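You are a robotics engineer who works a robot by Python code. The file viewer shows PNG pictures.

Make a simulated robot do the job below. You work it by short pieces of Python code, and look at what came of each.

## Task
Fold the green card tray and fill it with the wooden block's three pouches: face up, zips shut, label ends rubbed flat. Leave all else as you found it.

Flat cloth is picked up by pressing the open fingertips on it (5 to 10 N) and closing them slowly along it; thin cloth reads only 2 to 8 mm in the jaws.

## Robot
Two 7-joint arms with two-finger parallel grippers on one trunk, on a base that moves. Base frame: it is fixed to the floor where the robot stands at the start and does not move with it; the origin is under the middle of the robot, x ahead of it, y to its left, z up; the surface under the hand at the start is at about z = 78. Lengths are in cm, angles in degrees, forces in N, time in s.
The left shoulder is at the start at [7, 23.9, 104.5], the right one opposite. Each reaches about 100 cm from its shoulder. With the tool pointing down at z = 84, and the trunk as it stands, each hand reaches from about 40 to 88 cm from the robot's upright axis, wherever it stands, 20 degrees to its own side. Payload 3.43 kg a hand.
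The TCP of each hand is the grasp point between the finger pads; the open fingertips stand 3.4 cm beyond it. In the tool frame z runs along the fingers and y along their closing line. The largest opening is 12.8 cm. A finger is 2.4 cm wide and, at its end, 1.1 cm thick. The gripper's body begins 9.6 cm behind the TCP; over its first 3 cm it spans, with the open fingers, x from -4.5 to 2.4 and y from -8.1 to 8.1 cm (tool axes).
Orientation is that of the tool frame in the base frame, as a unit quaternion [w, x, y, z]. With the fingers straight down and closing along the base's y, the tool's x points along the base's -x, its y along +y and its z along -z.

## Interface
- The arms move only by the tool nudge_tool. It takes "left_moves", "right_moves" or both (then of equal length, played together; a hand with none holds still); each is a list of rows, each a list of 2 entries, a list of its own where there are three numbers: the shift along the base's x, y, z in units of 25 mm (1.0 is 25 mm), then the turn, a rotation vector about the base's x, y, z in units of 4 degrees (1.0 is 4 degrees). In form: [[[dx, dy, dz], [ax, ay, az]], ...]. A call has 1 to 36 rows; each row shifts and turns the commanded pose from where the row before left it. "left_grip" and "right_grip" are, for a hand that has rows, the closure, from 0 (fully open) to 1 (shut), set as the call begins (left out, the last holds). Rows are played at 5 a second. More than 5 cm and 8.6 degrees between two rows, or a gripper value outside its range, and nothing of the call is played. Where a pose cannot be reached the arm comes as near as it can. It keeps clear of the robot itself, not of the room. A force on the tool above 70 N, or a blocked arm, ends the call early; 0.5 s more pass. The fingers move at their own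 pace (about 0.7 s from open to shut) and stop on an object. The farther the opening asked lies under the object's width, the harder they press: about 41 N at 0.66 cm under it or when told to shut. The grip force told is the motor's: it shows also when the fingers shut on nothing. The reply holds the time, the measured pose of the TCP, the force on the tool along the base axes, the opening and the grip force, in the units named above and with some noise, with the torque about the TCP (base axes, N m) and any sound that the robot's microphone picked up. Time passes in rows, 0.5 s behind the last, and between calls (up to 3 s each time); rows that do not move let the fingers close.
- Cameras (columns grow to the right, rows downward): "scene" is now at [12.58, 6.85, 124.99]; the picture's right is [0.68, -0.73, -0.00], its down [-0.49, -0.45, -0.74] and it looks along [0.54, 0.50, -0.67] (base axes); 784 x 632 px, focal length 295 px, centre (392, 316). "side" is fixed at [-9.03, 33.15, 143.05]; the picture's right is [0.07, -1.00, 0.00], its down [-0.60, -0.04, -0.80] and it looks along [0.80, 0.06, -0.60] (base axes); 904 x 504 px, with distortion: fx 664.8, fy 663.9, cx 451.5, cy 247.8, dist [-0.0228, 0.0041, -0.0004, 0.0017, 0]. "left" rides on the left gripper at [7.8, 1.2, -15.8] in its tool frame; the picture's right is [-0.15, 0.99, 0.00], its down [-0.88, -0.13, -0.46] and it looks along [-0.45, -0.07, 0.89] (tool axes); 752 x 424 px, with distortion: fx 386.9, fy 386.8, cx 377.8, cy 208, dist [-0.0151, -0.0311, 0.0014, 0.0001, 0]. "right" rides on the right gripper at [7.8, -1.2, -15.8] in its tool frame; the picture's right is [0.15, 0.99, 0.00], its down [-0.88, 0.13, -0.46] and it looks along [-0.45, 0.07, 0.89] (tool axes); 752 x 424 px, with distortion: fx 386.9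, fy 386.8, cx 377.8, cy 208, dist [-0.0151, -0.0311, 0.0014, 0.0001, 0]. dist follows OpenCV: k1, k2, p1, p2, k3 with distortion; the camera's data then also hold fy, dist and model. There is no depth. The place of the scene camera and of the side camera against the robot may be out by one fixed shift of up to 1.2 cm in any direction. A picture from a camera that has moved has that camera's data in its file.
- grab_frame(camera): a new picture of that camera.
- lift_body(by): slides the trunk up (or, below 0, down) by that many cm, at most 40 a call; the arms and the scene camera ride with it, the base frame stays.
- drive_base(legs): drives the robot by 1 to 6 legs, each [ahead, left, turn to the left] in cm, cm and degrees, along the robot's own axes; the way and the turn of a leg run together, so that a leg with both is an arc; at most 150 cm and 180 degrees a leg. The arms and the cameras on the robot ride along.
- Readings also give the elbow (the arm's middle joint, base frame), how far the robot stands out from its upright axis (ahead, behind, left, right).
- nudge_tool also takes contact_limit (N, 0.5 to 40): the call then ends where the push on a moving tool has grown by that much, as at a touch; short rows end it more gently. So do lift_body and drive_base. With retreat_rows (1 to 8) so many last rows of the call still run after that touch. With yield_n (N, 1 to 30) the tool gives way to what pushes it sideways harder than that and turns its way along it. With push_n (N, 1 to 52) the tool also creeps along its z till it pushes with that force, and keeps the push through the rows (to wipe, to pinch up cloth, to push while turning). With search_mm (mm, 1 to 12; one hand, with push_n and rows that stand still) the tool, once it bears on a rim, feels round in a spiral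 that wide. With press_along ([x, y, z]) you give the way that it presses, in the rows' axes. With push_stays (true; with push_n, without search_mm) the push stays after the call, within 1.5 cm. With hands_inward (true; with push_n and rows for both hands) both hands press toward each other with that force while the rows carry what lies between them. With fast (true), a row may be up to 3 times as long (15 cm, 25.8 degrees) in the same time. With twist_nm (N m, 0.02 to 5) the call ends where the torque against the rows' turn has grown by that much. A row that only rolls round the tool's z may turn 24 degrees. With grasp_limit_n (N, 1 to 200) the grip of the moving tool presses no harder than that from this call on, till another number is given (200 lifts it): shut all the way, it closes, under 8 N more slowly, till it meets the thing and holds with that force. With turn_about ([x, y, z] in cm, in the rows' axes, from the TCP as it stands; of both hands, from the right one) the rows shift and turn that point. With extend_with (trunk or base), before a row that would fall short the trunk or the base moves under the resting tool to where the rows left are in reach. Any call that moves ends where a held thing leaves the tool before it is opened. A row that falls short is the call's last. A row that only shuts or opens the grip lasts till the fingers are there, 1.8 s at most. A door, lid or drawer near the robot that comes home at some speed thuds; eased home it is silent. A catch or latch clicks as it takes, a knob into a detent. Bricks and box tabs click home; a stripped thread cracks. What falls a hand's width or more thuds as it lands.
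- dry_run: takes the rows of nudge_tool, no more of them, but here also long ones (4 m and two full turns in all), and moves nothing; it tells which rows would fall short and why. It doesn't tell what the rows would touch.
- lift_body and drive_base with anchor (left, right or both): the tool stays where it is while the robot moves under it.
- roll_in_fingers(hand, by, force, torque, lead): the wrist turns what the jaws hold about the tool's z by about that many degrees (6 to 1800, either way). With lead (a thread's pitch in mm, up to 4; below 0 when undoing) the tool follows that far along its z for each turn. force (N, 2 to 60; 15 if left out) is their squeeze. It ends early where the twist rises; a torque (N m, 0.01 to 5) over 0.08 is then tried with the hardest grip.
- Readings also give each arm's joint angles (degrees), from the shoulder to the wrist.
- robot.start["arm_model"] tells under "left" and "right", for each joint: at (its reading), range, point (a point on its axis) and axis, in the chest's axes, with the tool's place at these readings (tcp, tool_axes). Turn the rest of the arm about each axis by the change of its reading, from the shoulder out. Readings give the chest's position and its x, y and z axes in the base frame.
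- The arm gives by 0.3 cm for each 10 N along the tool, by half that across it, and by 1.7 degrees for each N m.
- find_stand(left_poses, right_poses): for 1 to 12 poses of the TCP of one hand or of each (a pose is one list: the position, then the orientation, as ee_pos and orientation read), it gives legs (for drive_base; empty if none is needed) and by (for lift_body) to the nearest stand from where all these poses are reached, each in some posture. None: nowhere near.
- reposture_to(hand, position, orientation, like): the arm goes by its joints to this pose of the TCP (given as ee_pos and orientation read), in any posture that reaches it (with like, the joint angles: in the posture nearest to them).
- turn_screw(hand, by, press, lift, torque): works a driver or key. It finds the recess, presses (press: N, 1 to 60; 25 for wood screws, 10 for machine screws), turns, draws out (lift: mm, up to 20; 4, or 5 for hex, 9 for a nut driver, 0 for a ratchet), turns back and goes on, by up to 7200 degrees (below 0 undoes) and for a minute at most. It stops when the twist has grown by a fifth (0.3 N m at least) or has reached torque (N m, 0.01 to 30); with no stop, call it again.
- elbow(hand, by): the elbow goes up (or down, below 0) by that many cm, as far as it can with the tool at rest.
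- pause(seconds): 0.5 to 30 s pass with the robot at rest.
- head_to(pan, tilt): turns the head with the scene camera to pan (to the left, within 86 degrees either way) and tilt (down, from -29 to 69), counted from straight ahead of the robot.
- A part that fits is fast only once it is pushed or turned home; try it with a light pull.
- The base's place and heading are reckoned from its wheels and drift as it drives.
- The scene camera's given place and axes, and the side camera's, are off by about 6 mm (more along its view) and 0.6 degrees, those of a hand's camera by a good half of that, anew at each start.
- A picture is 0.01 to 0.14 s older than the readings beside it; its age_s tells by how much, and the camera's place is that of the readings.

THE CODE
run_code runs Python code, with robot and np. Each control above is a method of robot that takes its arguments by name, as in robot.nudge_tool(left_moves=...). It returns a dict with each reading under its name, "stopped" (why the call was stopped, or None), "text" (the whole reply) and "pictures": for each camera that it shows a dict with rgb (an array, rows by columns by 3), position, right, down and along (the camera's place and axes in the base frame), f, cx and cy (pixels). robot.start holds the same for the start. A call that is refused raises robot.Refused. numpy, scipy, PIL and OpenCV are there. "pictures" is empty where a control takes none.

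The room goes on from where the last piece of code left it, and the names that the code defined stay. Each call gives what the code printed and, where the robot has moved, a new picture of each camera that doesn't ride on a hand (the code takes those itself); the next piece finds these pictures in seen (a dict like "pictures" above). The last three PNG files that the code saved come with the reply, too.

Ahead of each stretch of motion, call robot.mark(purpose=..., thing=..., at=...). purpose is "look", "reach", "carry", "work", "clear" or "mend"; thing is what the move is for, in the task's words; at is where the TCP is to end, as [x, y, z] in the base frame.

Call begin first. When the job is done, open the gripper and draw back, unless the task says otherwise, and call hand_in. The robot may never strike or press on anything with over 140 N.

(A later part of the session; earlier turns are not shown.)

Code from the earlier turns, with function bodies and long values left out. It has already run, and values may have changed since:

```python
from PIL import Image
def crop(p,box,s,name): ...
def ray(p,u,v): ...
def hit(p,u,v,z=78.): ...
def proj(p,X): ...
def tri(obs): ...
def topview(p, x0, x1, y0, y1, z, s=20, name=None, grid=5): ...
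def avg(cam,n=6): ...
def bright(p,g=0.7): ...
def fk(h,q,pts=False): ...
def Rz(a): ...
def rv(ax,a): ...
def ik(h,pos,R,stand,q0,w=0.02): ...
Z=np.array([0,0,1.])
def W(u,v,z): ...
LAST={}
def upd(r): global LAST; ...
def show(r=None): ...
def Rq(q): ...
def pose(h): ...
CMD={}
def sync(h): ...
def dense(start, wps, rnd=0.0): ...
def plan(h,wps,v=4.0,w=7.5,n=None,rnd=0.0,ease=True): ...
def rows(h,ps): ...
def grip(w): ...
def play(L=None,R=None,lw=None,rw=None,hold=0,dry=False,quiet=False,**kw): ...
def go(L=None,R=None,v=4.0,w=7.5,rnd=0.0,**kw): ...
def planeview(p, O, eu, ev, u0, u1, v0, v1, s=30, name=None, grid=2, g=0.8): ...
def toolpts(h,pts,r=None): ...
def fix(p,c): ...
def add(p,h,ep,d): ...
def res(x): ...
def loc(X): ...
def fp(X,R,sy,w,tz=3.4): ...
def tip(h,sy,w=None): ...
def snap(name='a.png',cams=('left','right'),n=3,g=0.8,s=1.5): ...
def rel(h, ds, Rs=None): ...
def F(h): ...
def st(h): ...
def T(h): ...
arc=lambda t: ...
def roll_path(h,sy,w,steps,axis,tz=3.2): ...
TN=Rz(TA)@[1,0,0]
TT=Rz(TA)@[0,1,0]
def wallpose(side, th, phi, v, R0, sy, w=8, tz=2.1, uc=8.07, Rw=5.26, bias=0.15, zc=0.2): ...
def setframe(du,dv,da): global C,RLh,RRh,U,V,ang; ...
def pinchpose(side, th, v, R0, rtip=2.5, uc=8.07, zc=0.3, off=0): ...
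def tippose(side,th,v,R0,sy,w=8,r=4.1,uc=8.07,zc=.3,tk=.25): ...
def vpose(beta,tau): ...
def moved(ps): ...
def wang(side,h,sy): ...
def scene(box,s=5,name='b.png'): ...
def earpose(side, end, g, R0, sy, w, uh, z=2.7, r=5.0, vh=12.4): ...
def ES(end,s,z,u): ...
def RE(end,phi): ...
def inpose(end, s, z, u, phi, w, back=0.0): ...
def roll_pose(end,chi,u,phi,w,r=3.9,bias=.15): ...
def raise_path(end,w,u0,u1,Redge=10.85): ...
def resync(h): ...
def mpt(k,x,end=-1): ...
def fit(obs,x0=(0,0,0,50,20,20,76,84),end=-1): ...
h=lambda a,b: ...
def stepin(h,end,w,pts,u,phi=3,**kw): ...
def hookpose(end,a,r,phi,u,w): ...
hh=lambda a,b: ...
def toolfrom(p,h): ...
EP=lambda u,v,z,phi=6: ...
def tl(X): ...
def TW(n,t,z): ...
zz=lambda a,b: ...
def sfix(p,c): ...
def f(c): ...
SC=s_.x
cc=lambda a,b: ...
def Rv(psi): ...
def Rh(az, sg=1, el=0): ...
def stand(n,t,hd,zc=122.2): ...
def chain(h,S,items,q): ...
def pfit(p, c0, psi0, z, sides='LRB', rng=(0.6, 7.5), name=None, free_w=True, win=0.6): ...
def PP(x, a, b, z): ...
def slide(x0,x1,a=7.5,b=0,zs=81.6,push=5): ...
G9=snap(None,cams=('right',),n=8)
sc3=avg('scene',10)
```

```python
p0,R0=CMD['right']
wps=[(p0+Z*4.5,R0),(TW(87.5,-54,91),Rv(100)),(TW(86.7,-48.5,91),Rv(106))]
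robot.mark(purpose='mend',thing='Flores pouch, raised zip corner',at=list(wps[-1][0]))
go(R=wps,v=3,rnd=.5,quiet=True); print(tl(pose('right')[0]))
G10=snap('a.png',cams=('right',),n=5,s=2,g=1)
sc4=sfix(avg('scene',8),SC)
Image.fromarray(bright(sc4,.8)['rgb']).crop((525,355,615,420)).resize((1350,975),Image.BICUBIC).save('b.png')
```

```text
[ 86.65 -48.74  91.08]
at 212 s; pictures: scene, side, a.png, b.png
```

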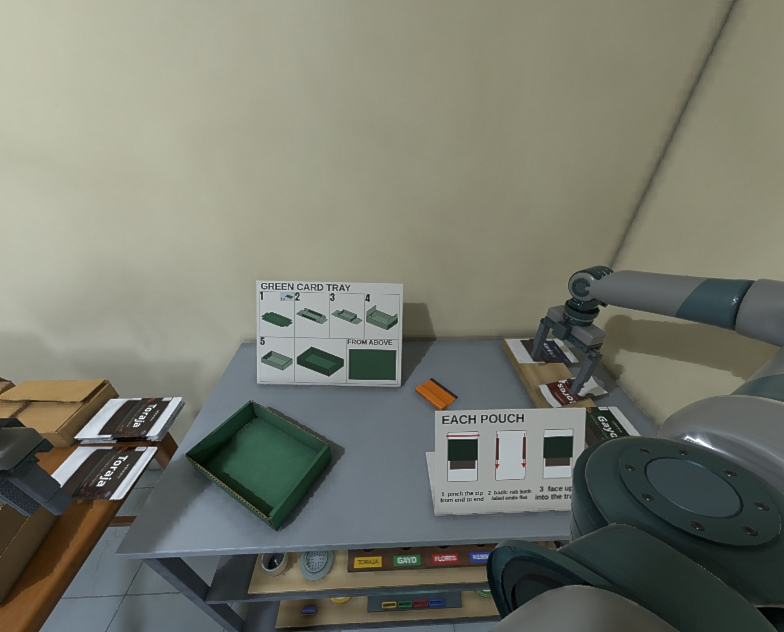

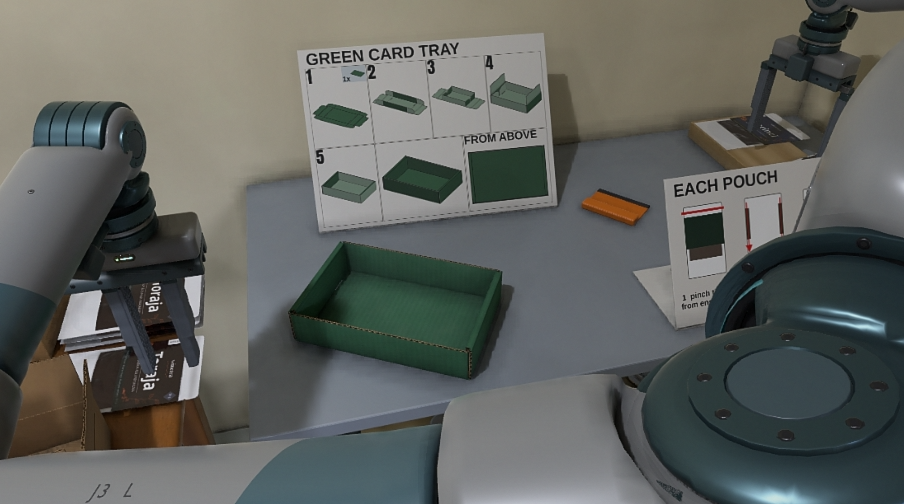

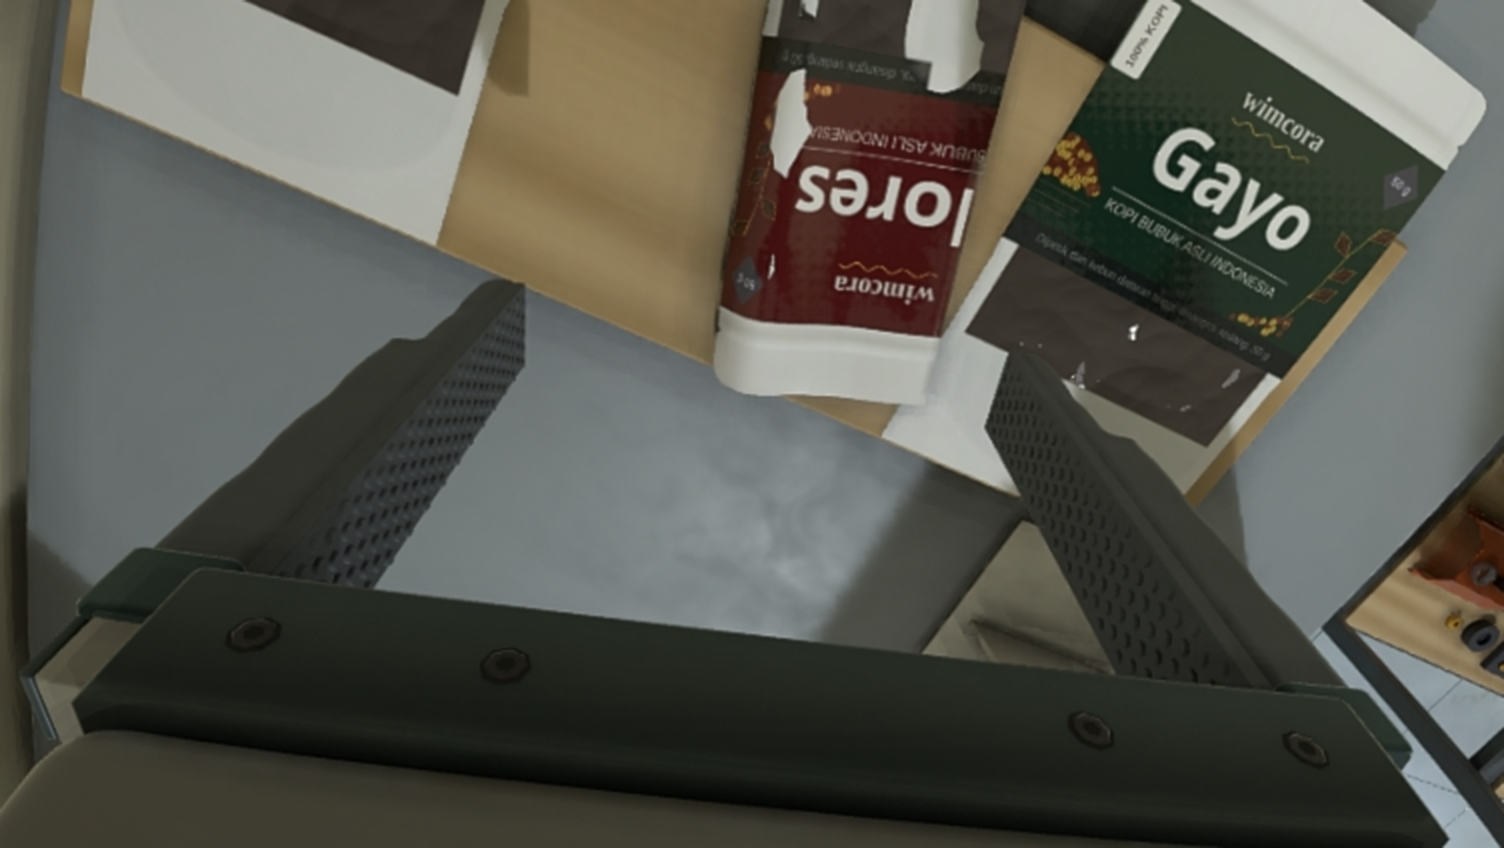

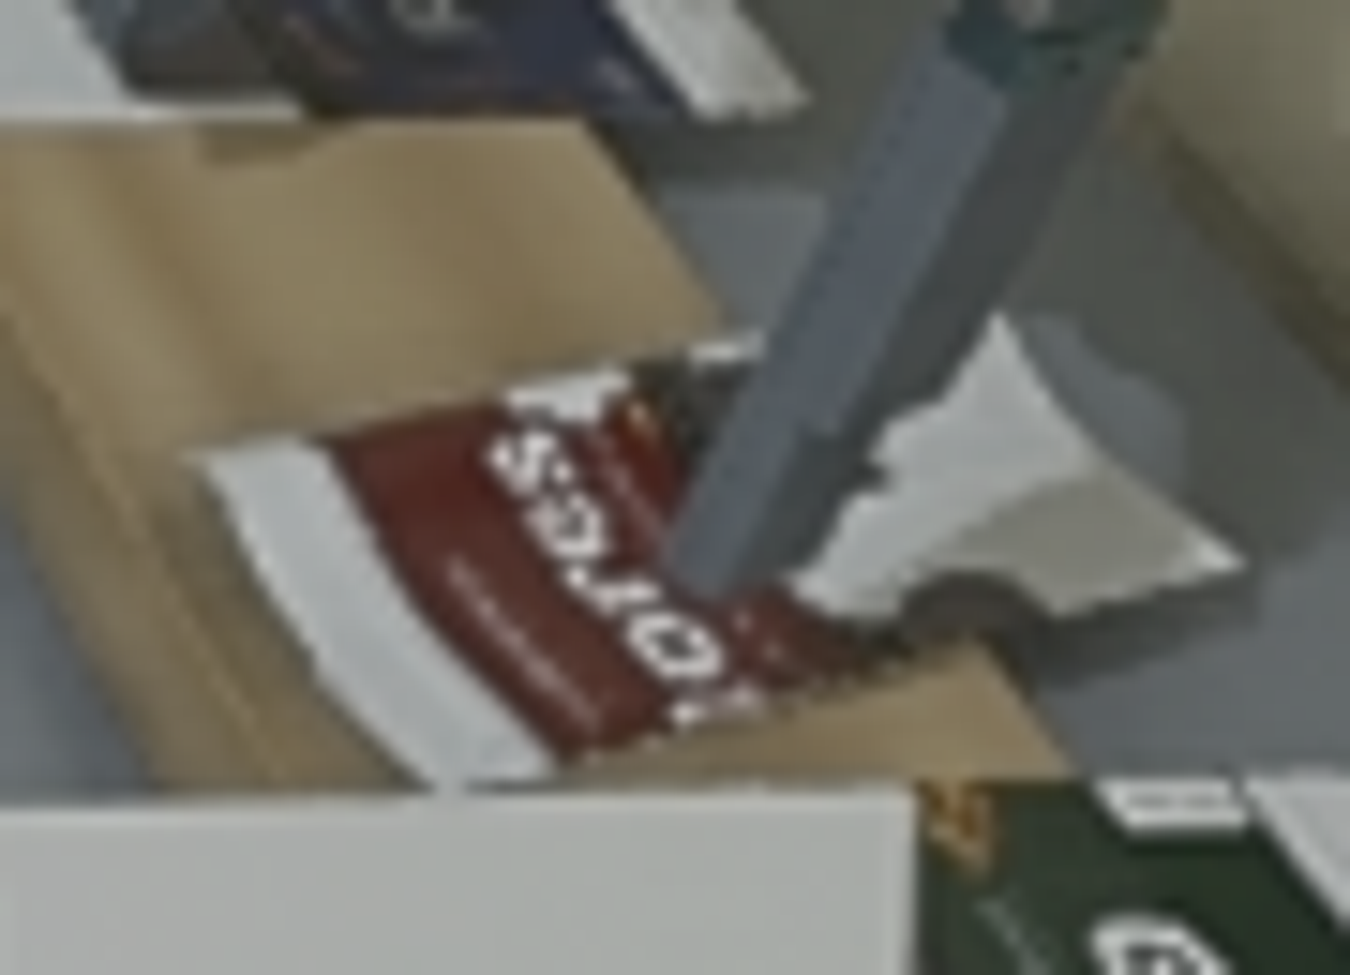

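```python
a9=G9['right'];a10=G10['right']; s15=lambda a,b:[525+a/15-.5,355+b/15-.5]
for nm,o in [('label low far',[(a9,*hh(703,555)),(a10,*hh(763,35))]),('label end',[(a9,*hh(882,528)),(a10,*hh(931,62))]),('bean',[(a9,*hh(773,596)),(a10,*hh(822,90))]),('label low crease',[(a9,*hh(965,515)),(a10,*hh(1005,75))]),
 ('label top far',[(a10,*hh(720,306)),(sc4,*s15(315,438))]),('label top crease',[(a10,*hh(945,335)),(sc4,*s15(560,765))]),('ker corner',[(a10,*hh(438,245)),(sc4,*s15(-20,122))]),('top far',[(a10,*hh(716,372)),(sc4,*s15(190,458))])]:
    X,e=tri(o); print(nm,tl(X),e)
Image.fromarray(bright(a10,.9)['rgb']).crop((335,0,535,220)).resize((1200,1320),Image.LANCZOS).save('a.png')
```

```text
label low far [ 89.83 -55.9   81.97] [0.08, 0.08]
label end [ 84.96 -57.33  81.62] [0.07, 0.07]
bean [ 87.7  -55.29  82.61] [0.03, 0.03]
label low crease [ 82.7  -57.98  81.41] [0.07, 0.07]
label top far [ 87.38 -48.76  83.36] [0.73, 0.73]
label top crease [ 80.23 -50.33  82.22] [0.32, 0.32]
ker corner [ 96.33 -46.62  83.08] [0.46, 0.46]
top far [ 86.79 -46.38  83.32] [0.45, 0.45]
at 212 s; pictures: a.png
```

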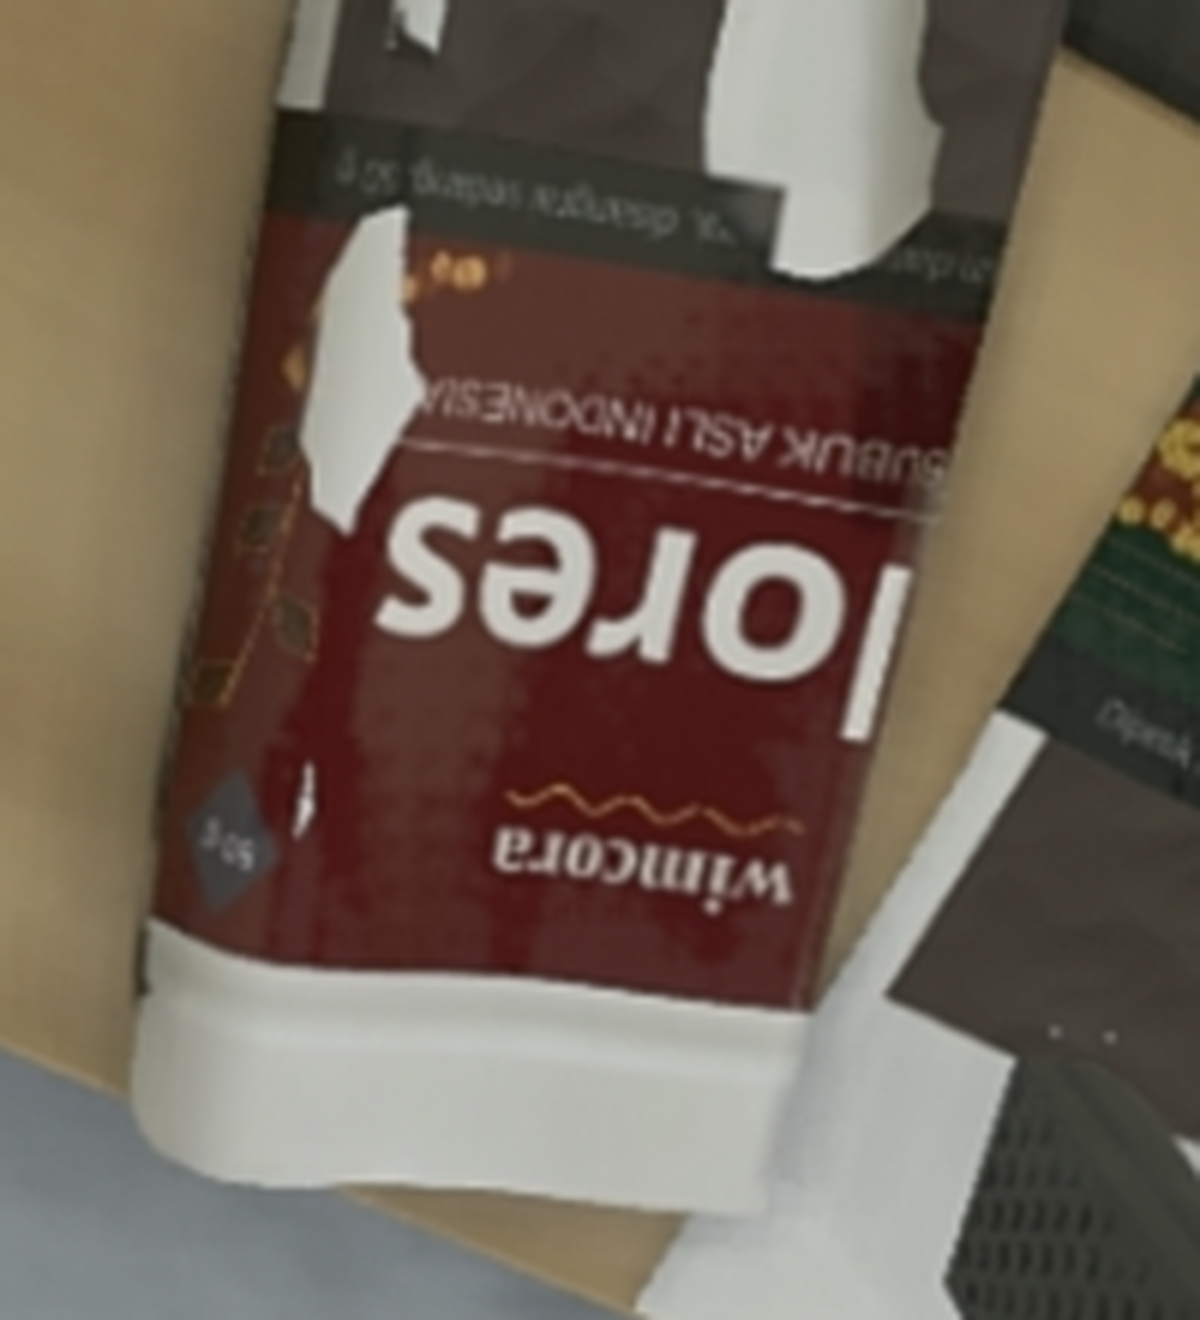

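```python
x0,y0,h0=LAST['robot x, y, heading']; S1=(x0,y0,h0,LAST['chest position'][2]); print(S1)
qR=np.array(LAST['right_joint angles']); qL=np.array(LAST['left_joint angles'])
def ikp(h,p_,R_,q):
    q,e,mg,el=ik(h,p_,R_,S1,q); T_,Rt,pp=fk(h,q,True); B=Rz(S1[2]); wr=B@pp[5]+[S1[0],S1[1],S1[3]]
    return q,e,mg,tl(el),tl(wr)
def chain(h,items,q):
    for nm,p_,R_ in items:
        q,e,mg,el,wr=ikp(h,p_,R_,q); print('%-8s'%nm,q.round(0),'e %.2f mg %.0f'%(e,mg),'elbow',el.round(0),'wrist',wr.round(0))
    return q
for az in (-90,-75):
  for sg in (1,-1):
    print(az,sg,'camera az',np.degrees(np.arctan2(*(tl(Rh(az,sg,40)[:,0])[[1,0]]))).round())
    chain('right',[('v',TW(88,-40,92),Rh(az,sg,89.9)),('60',TW(88,-38,88),Rh(az,sg,60)),('45',TW(89,-40,84),Rh(az,sg,45)),('35',TW(89,-40,83.5),Rh(az,sg,35))],qR)
print('gayo side pinch')
for az in (0,-15):
  sg=1; print('camera az',np.degrees(np.arctan2(*(tl(Rh(az,sg,40)[:,0])[[1,0]]))).round())
  chain('right',[('v',TW(70,-55,100),Rh(az,sg,70)),('g',TW(67,-62.8,83),Rh(az,sg,35)),('k',TW(96,-63,83),Rh(az,sg,35))],qR*[1,1,1,1,1,1,0]+[0,0,0,0,0,0,120])
```

```text
(18.26, 1.59, 52.7, 121.73)
-90 1 camera az -0.0
v        [  74.   98.  -86.   99.   90.  -78. -144.] e 0.00 mg 27 elbow [ 60. -57. 123.] wrist [ 88. -40. 116.]
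60       [  82.   84. -102.  104.   68.  -96. -122.] e 0.00 mg 18 elbow [ 67. -50. 120.] wrist [ 88. -26. 108.]
45       [  91.   74. -126.   97.   64.  -95. -115.] e 0.00 mg 19 elbow [ 72. -45. 120.] wrist [ 89. -23. 101.]
35       [  88.   68. -128.   94.   63. -101. -111.] e 0.00 mg 13 elbow [ 74. -42. 119.] wrist [ 89. -21.  97.]
-90 -1 camera az 180.0
v        [ 74.  98. -86.  99.  90. -78.  36.] e 0.00 mg 36 elbow [ 60. -57. 123.] wrist [ 88. -40. 116.]
60       [  82.   84. -102.  104.   68.  -96.   58.] e 0.00 mg 18 elbow [ 67. -50. 120.] wrist [ 88. -26. 108.]
45       [  91.   74. -126.   97.   64.  -95.   65.] e 0.00 mg 19 elbow [ 72. -45. 120.] wrist [ 89. -23. 101.]
35       [  88.   69. -128.   94.   63. -101.   69.] e 0.00 mg 13 elbow [ 74. -42. 119.] wrist [ 89. -21.  97.]
-75 1 camera az 15.0
v        [  74.   98.  -86.   99.   90.  -78. -159.] e 0.01 mg 12 elbow [ 60. -57. 123.] wrist [ 88. -40. 116.]
60       [  70.   87.  -91.  109.   61.  -93. -133.] e 0.00 mg 21 elbow [ 66. -52. 120.] wrist [ 85. -27. 108.]
45       [  79.   80. -112.  105.   51.  -96. -124.] e 0.00 mg 18 elbow [ 69. -48. 118.] wrist [ 85. -24. 101.]
35       [  86.   73. -127.  103.   49.  -99. -117.] e 0.00 mg 15 elbow [ 72. -44. 119.] wrist [ 84. -21.  97.]
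-75 -1 camera az -165.0
v        [ 74.  98. -86.  99.  90. -78.  21.] e 0.00 mg 36 elbow [ 59. -57. 123.] wrist [ 88. -40. 116.]
60       [ 70.  87. -91. 109.  61. -93.  47.] e 0.00 mg 21 elbow [ 66. -52. 120.] wrist [ 85. -27. 108.]
45       [  79.   80. -112.  105.   51.  -96.   56.] e 0.00 mg 18 elbow [ 69. -48. 118.] wrist [ 85. -24. 101.]
35       [  86.   73. -127.  103.   49.  -99.   63.] e 0.00 mg 15 elbow [ 72. -45. 119.] wrist [ 84. -21.  97.]
gayo side pinch
camera az 90.0
v        [ 89. 140. -89. 123.  84. -71. 109.] e 0.01 mg 6 elbow [ 29. -62. 122.] wrist [ 62. -55. 122.]
g        [  75.  135. -141.  108.   97.   28.   79.] e 0.01 mg 5 elbow [ 32. -62. 127.] wrist [ 48. -63.  97.]
k        [  71.  103. -126.   79.  106.   17.   95.] e 0.00 mg 20 elbow [ 55. -59. 122.] wrist [ 77. -63.  97.]
camera az 75.0
v        [ 89. 139. -89. 126.  78. -74. 129.] e 0.01 mg 7 elbow [ 30. -62. 122.] wrist [ 62. -53. 122.]
g        [  93.  146. -131.  115.    2.  -22.  171.] e 3.31 mg 0 elbow [ 24. -61. 118.] wrist [ 52. -58.  98.]
k        [ 136.  129. -134.   86.   34.  -33.  127.] e 0.01 mg 12 elbow [ 44. -58. 102.] wrist [ 77. -58.  97.]
at 212 s; pictures: none, as the robot has not moved
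```

```python
pA=TW(87.3,-54.8,85.0); R0=Rv(106)
robot.mark(purpose='mend',thing='Flores pouch, drawn to the left overhang',at=list(TW(90.5,-49.6,85)))
go(R=[(pA+Z*2.5,R0)],v=2,rw=1.5,quiet=True)
play(R=[(pA+Z*dz,R0) for dz in (1.6,1.0,.5,.2,0,-.2,-.4,-.6)],contact_limit=2.5,quiet=True); print(LAST['stopped'],tl(pose('right')[0]),F('right'))
G11=snap('a.png',cams=('right',),n=2,s=1.5,g=1)
if LAST['stopped']:
    zc=CMD['right'][0][2]
    go(R=[(TW(90.8,-49.6,zc),Rv(98))],v=1.2,w=4,push_n=4,quiet=True); print(LAST['stopped'],tl(pose('right')[0]),F('right'))
    p_,R_=pose('right'); CMD['right']=(p_-Z*.2,CMD['right'][1])
G12=snap('b.png',cams=('right',),n=3,s=2,g=1)
sc4=sfix(avg('scene',6),SC)
Image.fromarray(bright(sc4,.8)['rgb']).crop((500,350,600,420)).resize((1400,980),Image.BICUBIC).save('c.png')
```

```text
stopped in row 8 (right hand): the force on the tool changed by as much as was asked; the commanded pose now lies on the row's line, as far along as the tool got [ 87.28 -54.82  85.08] [0.17 0.14 1.  ]
None [ 90.75 -49.77  85.1 ] [ 0.53 -1.31  3.6 ]
at 222 s; pictures: scene, side, a.png, b.png, c.png
```

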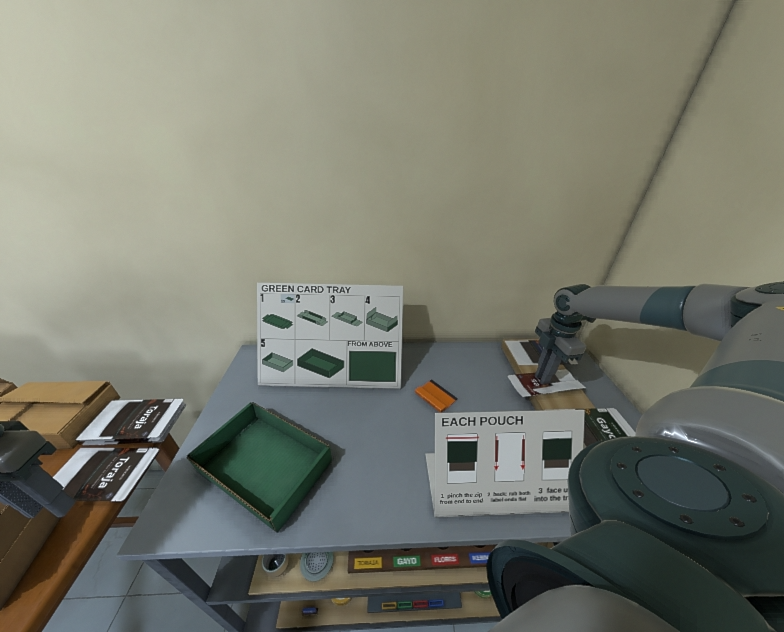

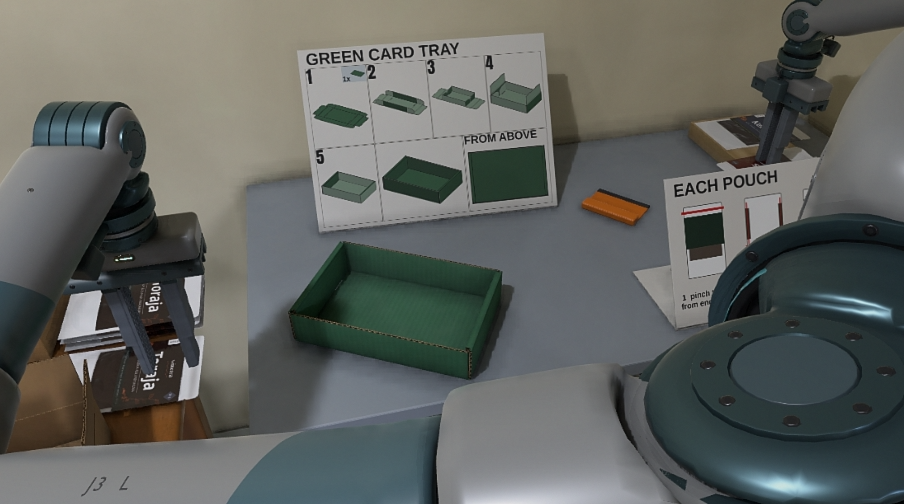

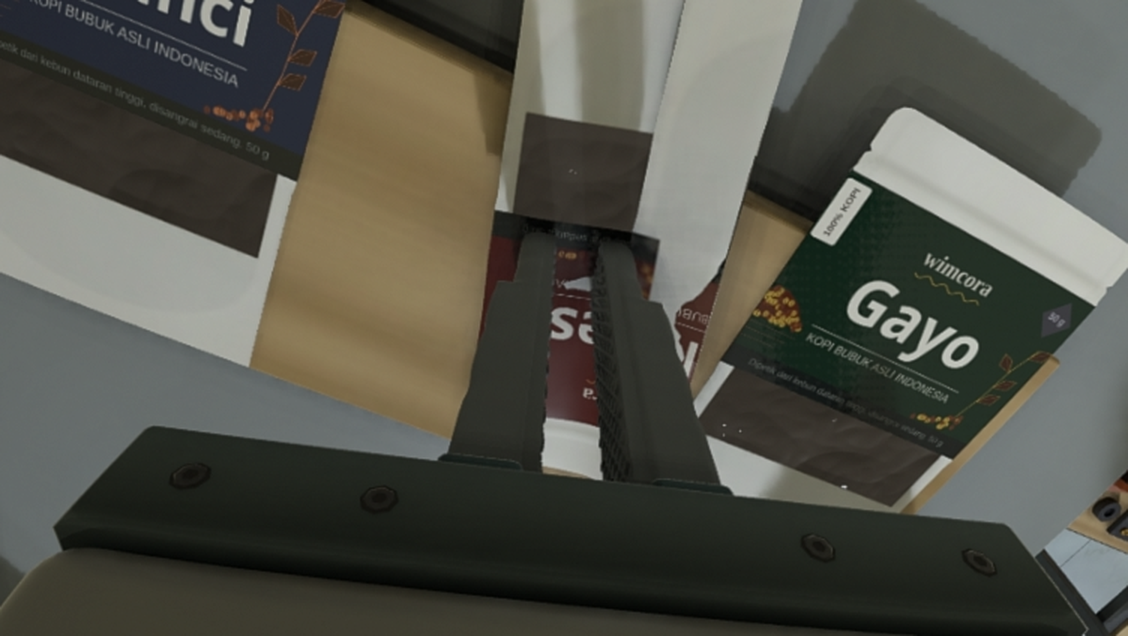

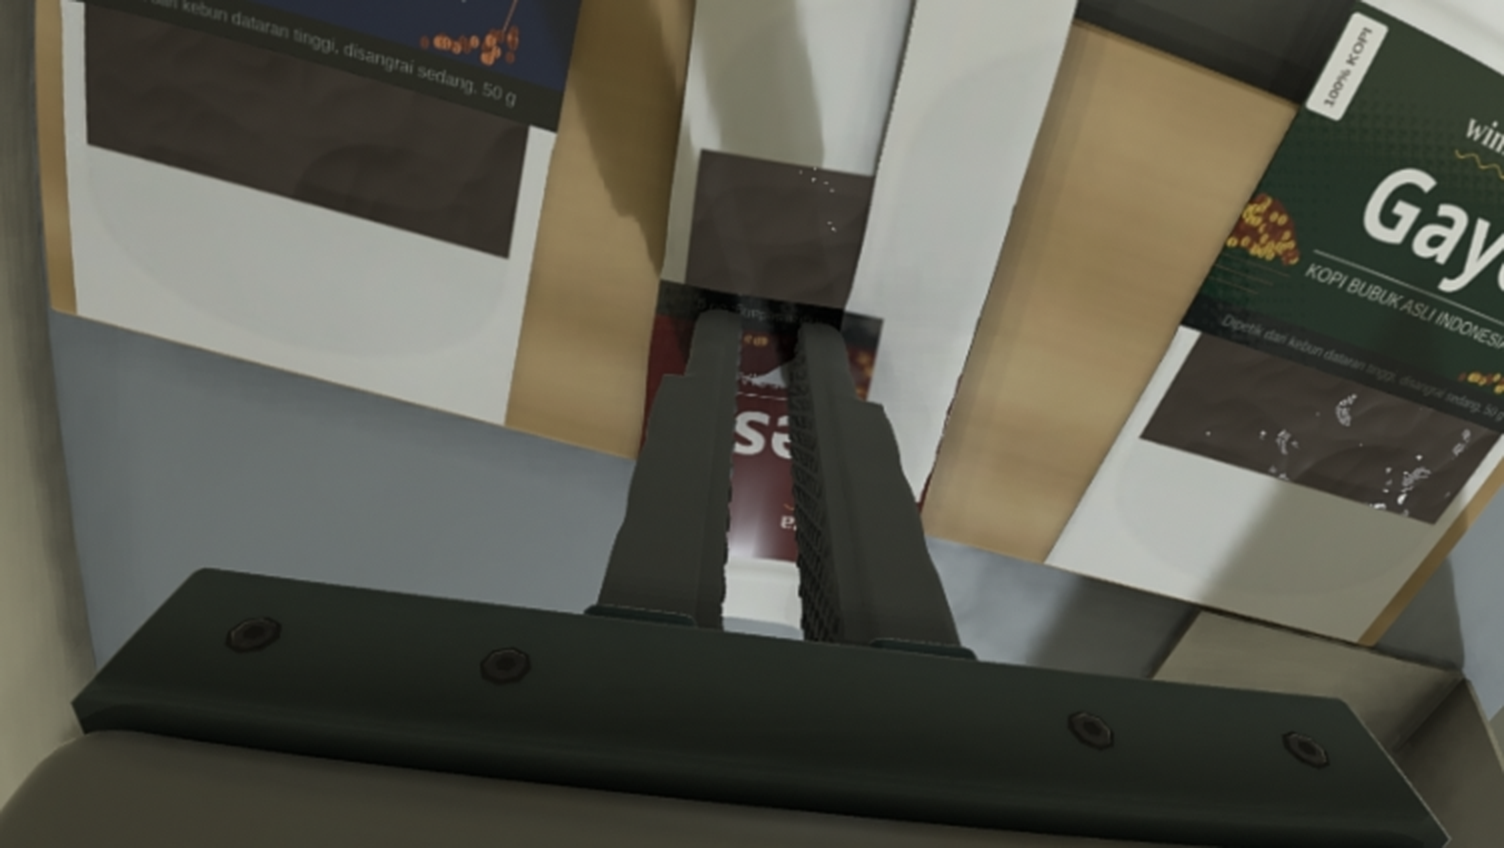

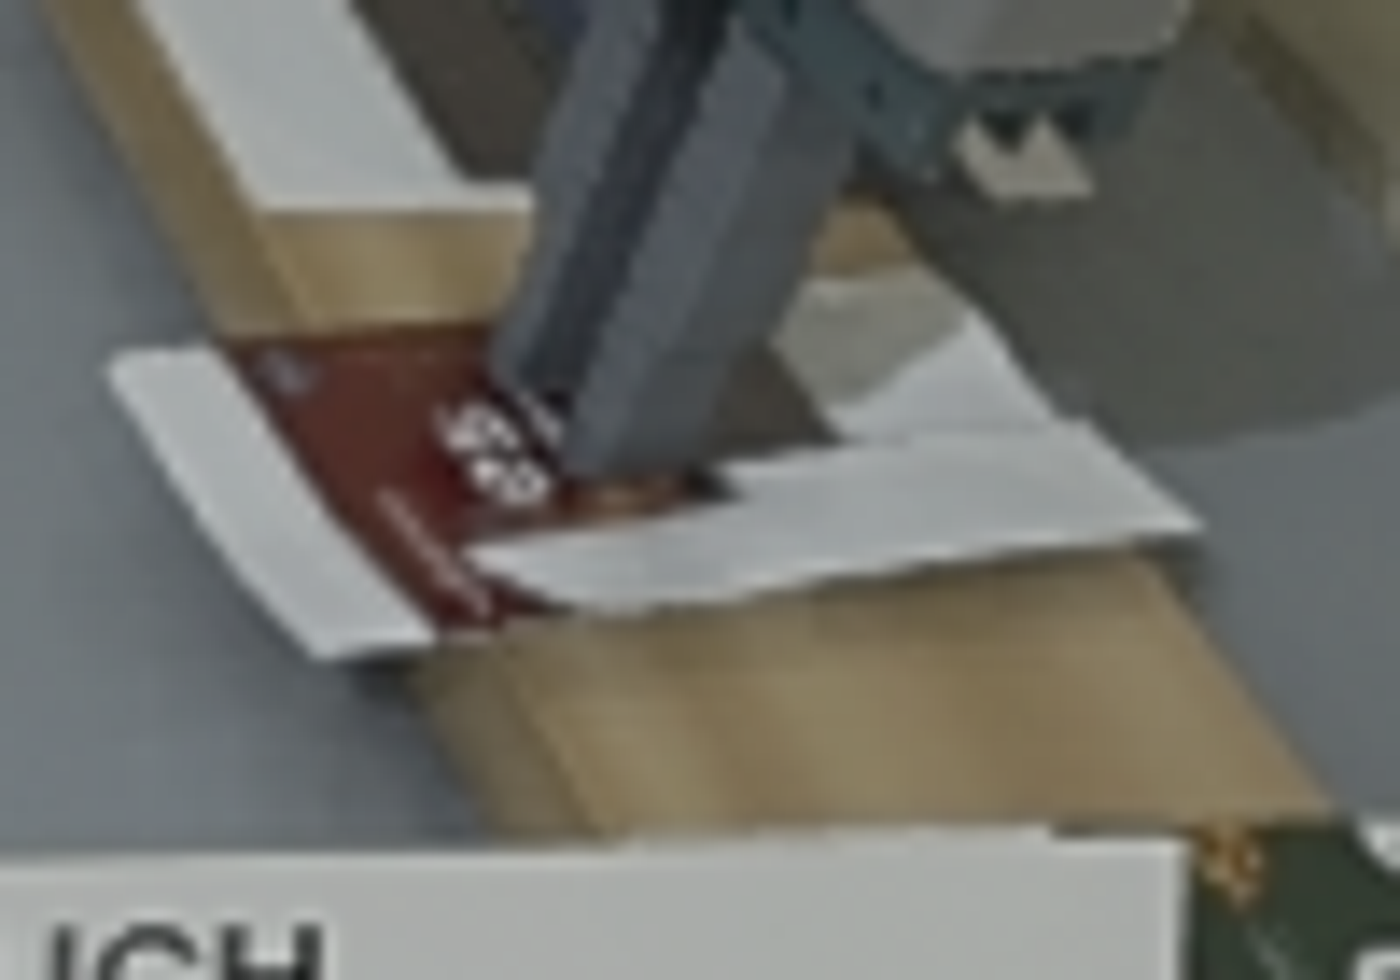

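```python
p0,R0=CMD['right']; yv=R0[:,1]; print('tool y az',tl(yv))   # +y is the near side
farT=p0+R0@np.array([0,-(.75+.55),3.4])
R1=R0@rv(np.array([1.,0,0]),-1.0); print('near side up?',R1[2,1])
def spread(w): return (farT-R1@np.array([0,-(w/2+.55),3.4]),R1)
robot.mark(purpose='mend',thing='Flores pouch, fold swept open',at=list(spread(9)[0]))
ims=[]
for w_ in (3.0,4.5):
    play(R=[spread(w_)],rw=w_,quiet=True); print(w_,F('right'),LAST['right_grip_force'])
    ims.append(snap(None,cams=('right',),n=1)['right']['rgb'])
Image.fromarray(np.vstack(ims)).resize((1128,1272),Image.LANCZOS).save('a.png')
Image.fromarray(bright(avg('scene',4),.8)['rgb']).crop((500,350,600,420)).resize((1400,980),Image.BICUBIC).save('c.png')
```

```text
tool y az [-0.99 -0.13  0.  ]
near side up? 0.020209506560781465
3.0 [1.51 0.58 4.  ] 0.1
4.5 [1.46 0.77 4.5 ] 0.2
at 225 s; pictures: scene, side, a.png, c.png
```

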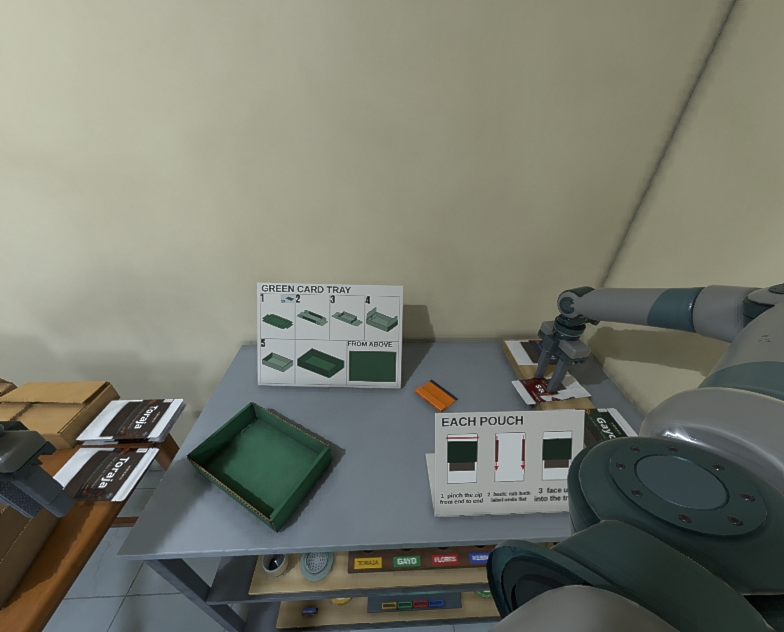

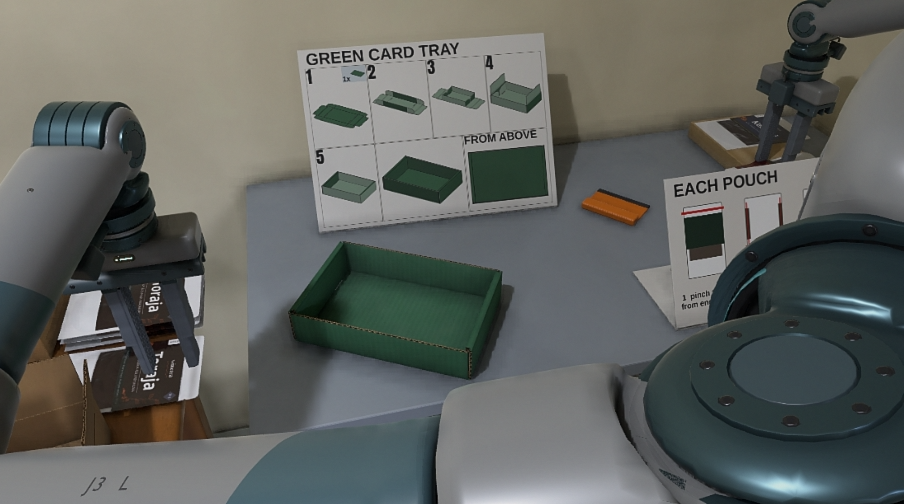

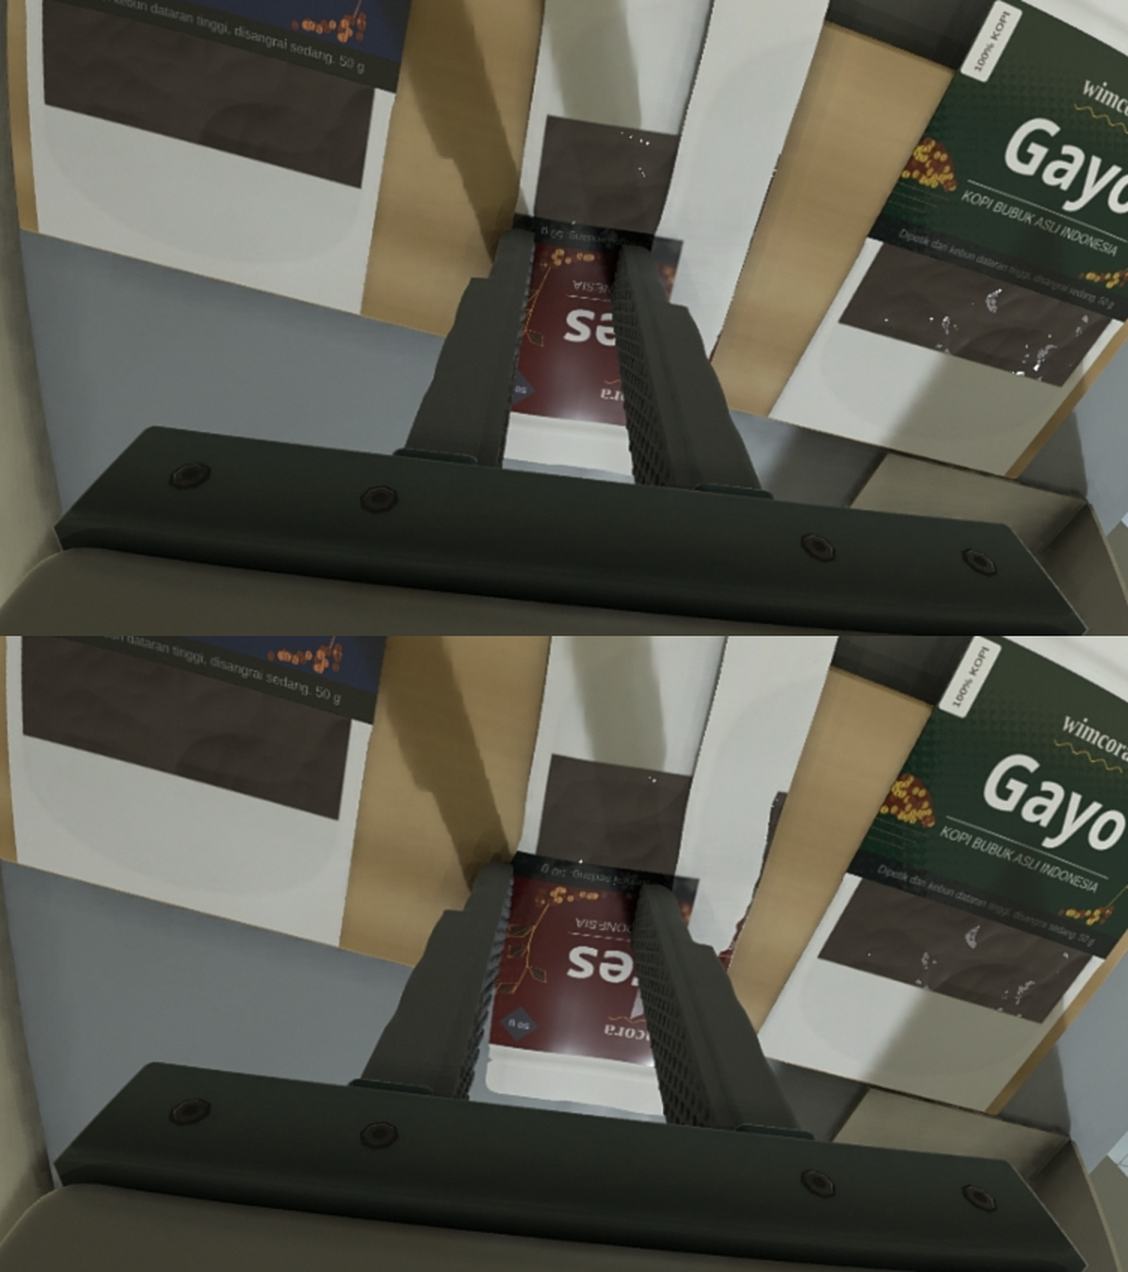

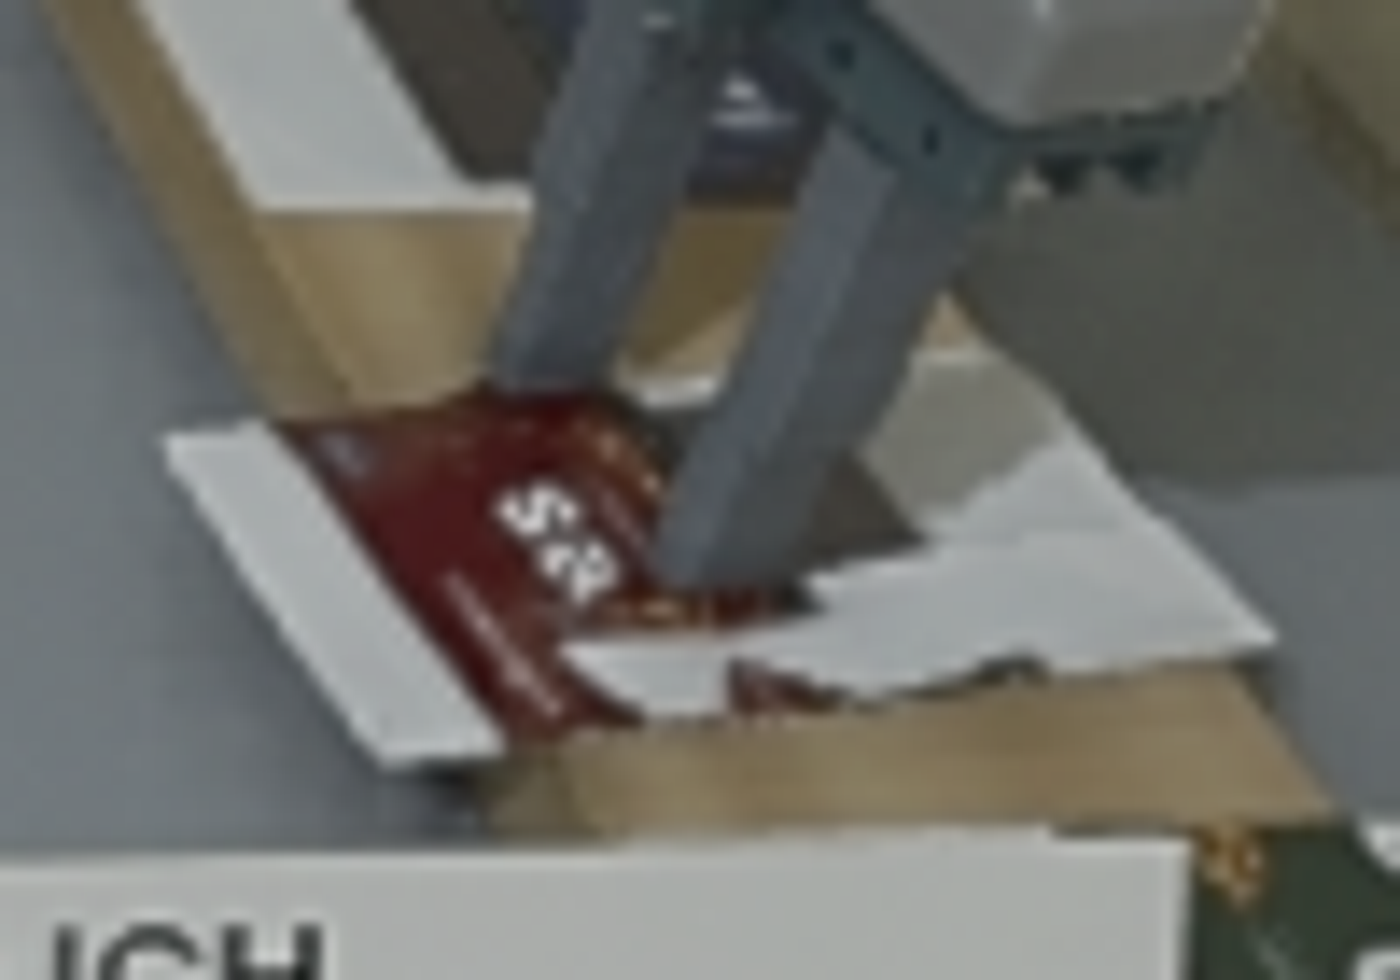

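```python
def tipp(X,R): return (np.array(X)-R[:,2]*3.4,R)     # pose from the midpoint of the fingertips
p0,R0=CMD['right']
wps=[(p0+Z*3,R0),tipp(TW(89,-44,88),Rh(-115,1,72)),tipp(TW(87,-37,85.5),Rh(-82,1,45))]
go(R=wps,v=3,w=8,rnd=.7,dry=True)
robot.mark(purpose='reach',thing='Flores pouch, zip end',at=list(wps[-1][0]))
go(R=wps,v=3,w=8,rnd=.7,quiet=True); print(LAST['stopped'],tl(pose('right')[0]),tl(LAST['right_elbow']),LAST['right_joint angles'])
G13=snap('a.png',cams=('right',),n=4,s=2,g=1)
sc4=sfix(avg('scene',6),SC)
Image.fromarray(bright(sc4,.8)['rgb']).crop((490,345,600,420)).resize((1320,900),Image.BICUBIC).save('c.png')
```

```text
every row is in reach
None [ 86.7  -34.4   88.03] [ 70.86 -46.74 117.65] [68.1, 77.0, -92.1, 110.3, 56.2, -109.7, -117.7]
at 228 s; pictures: scene, side, a.png, c.png
```

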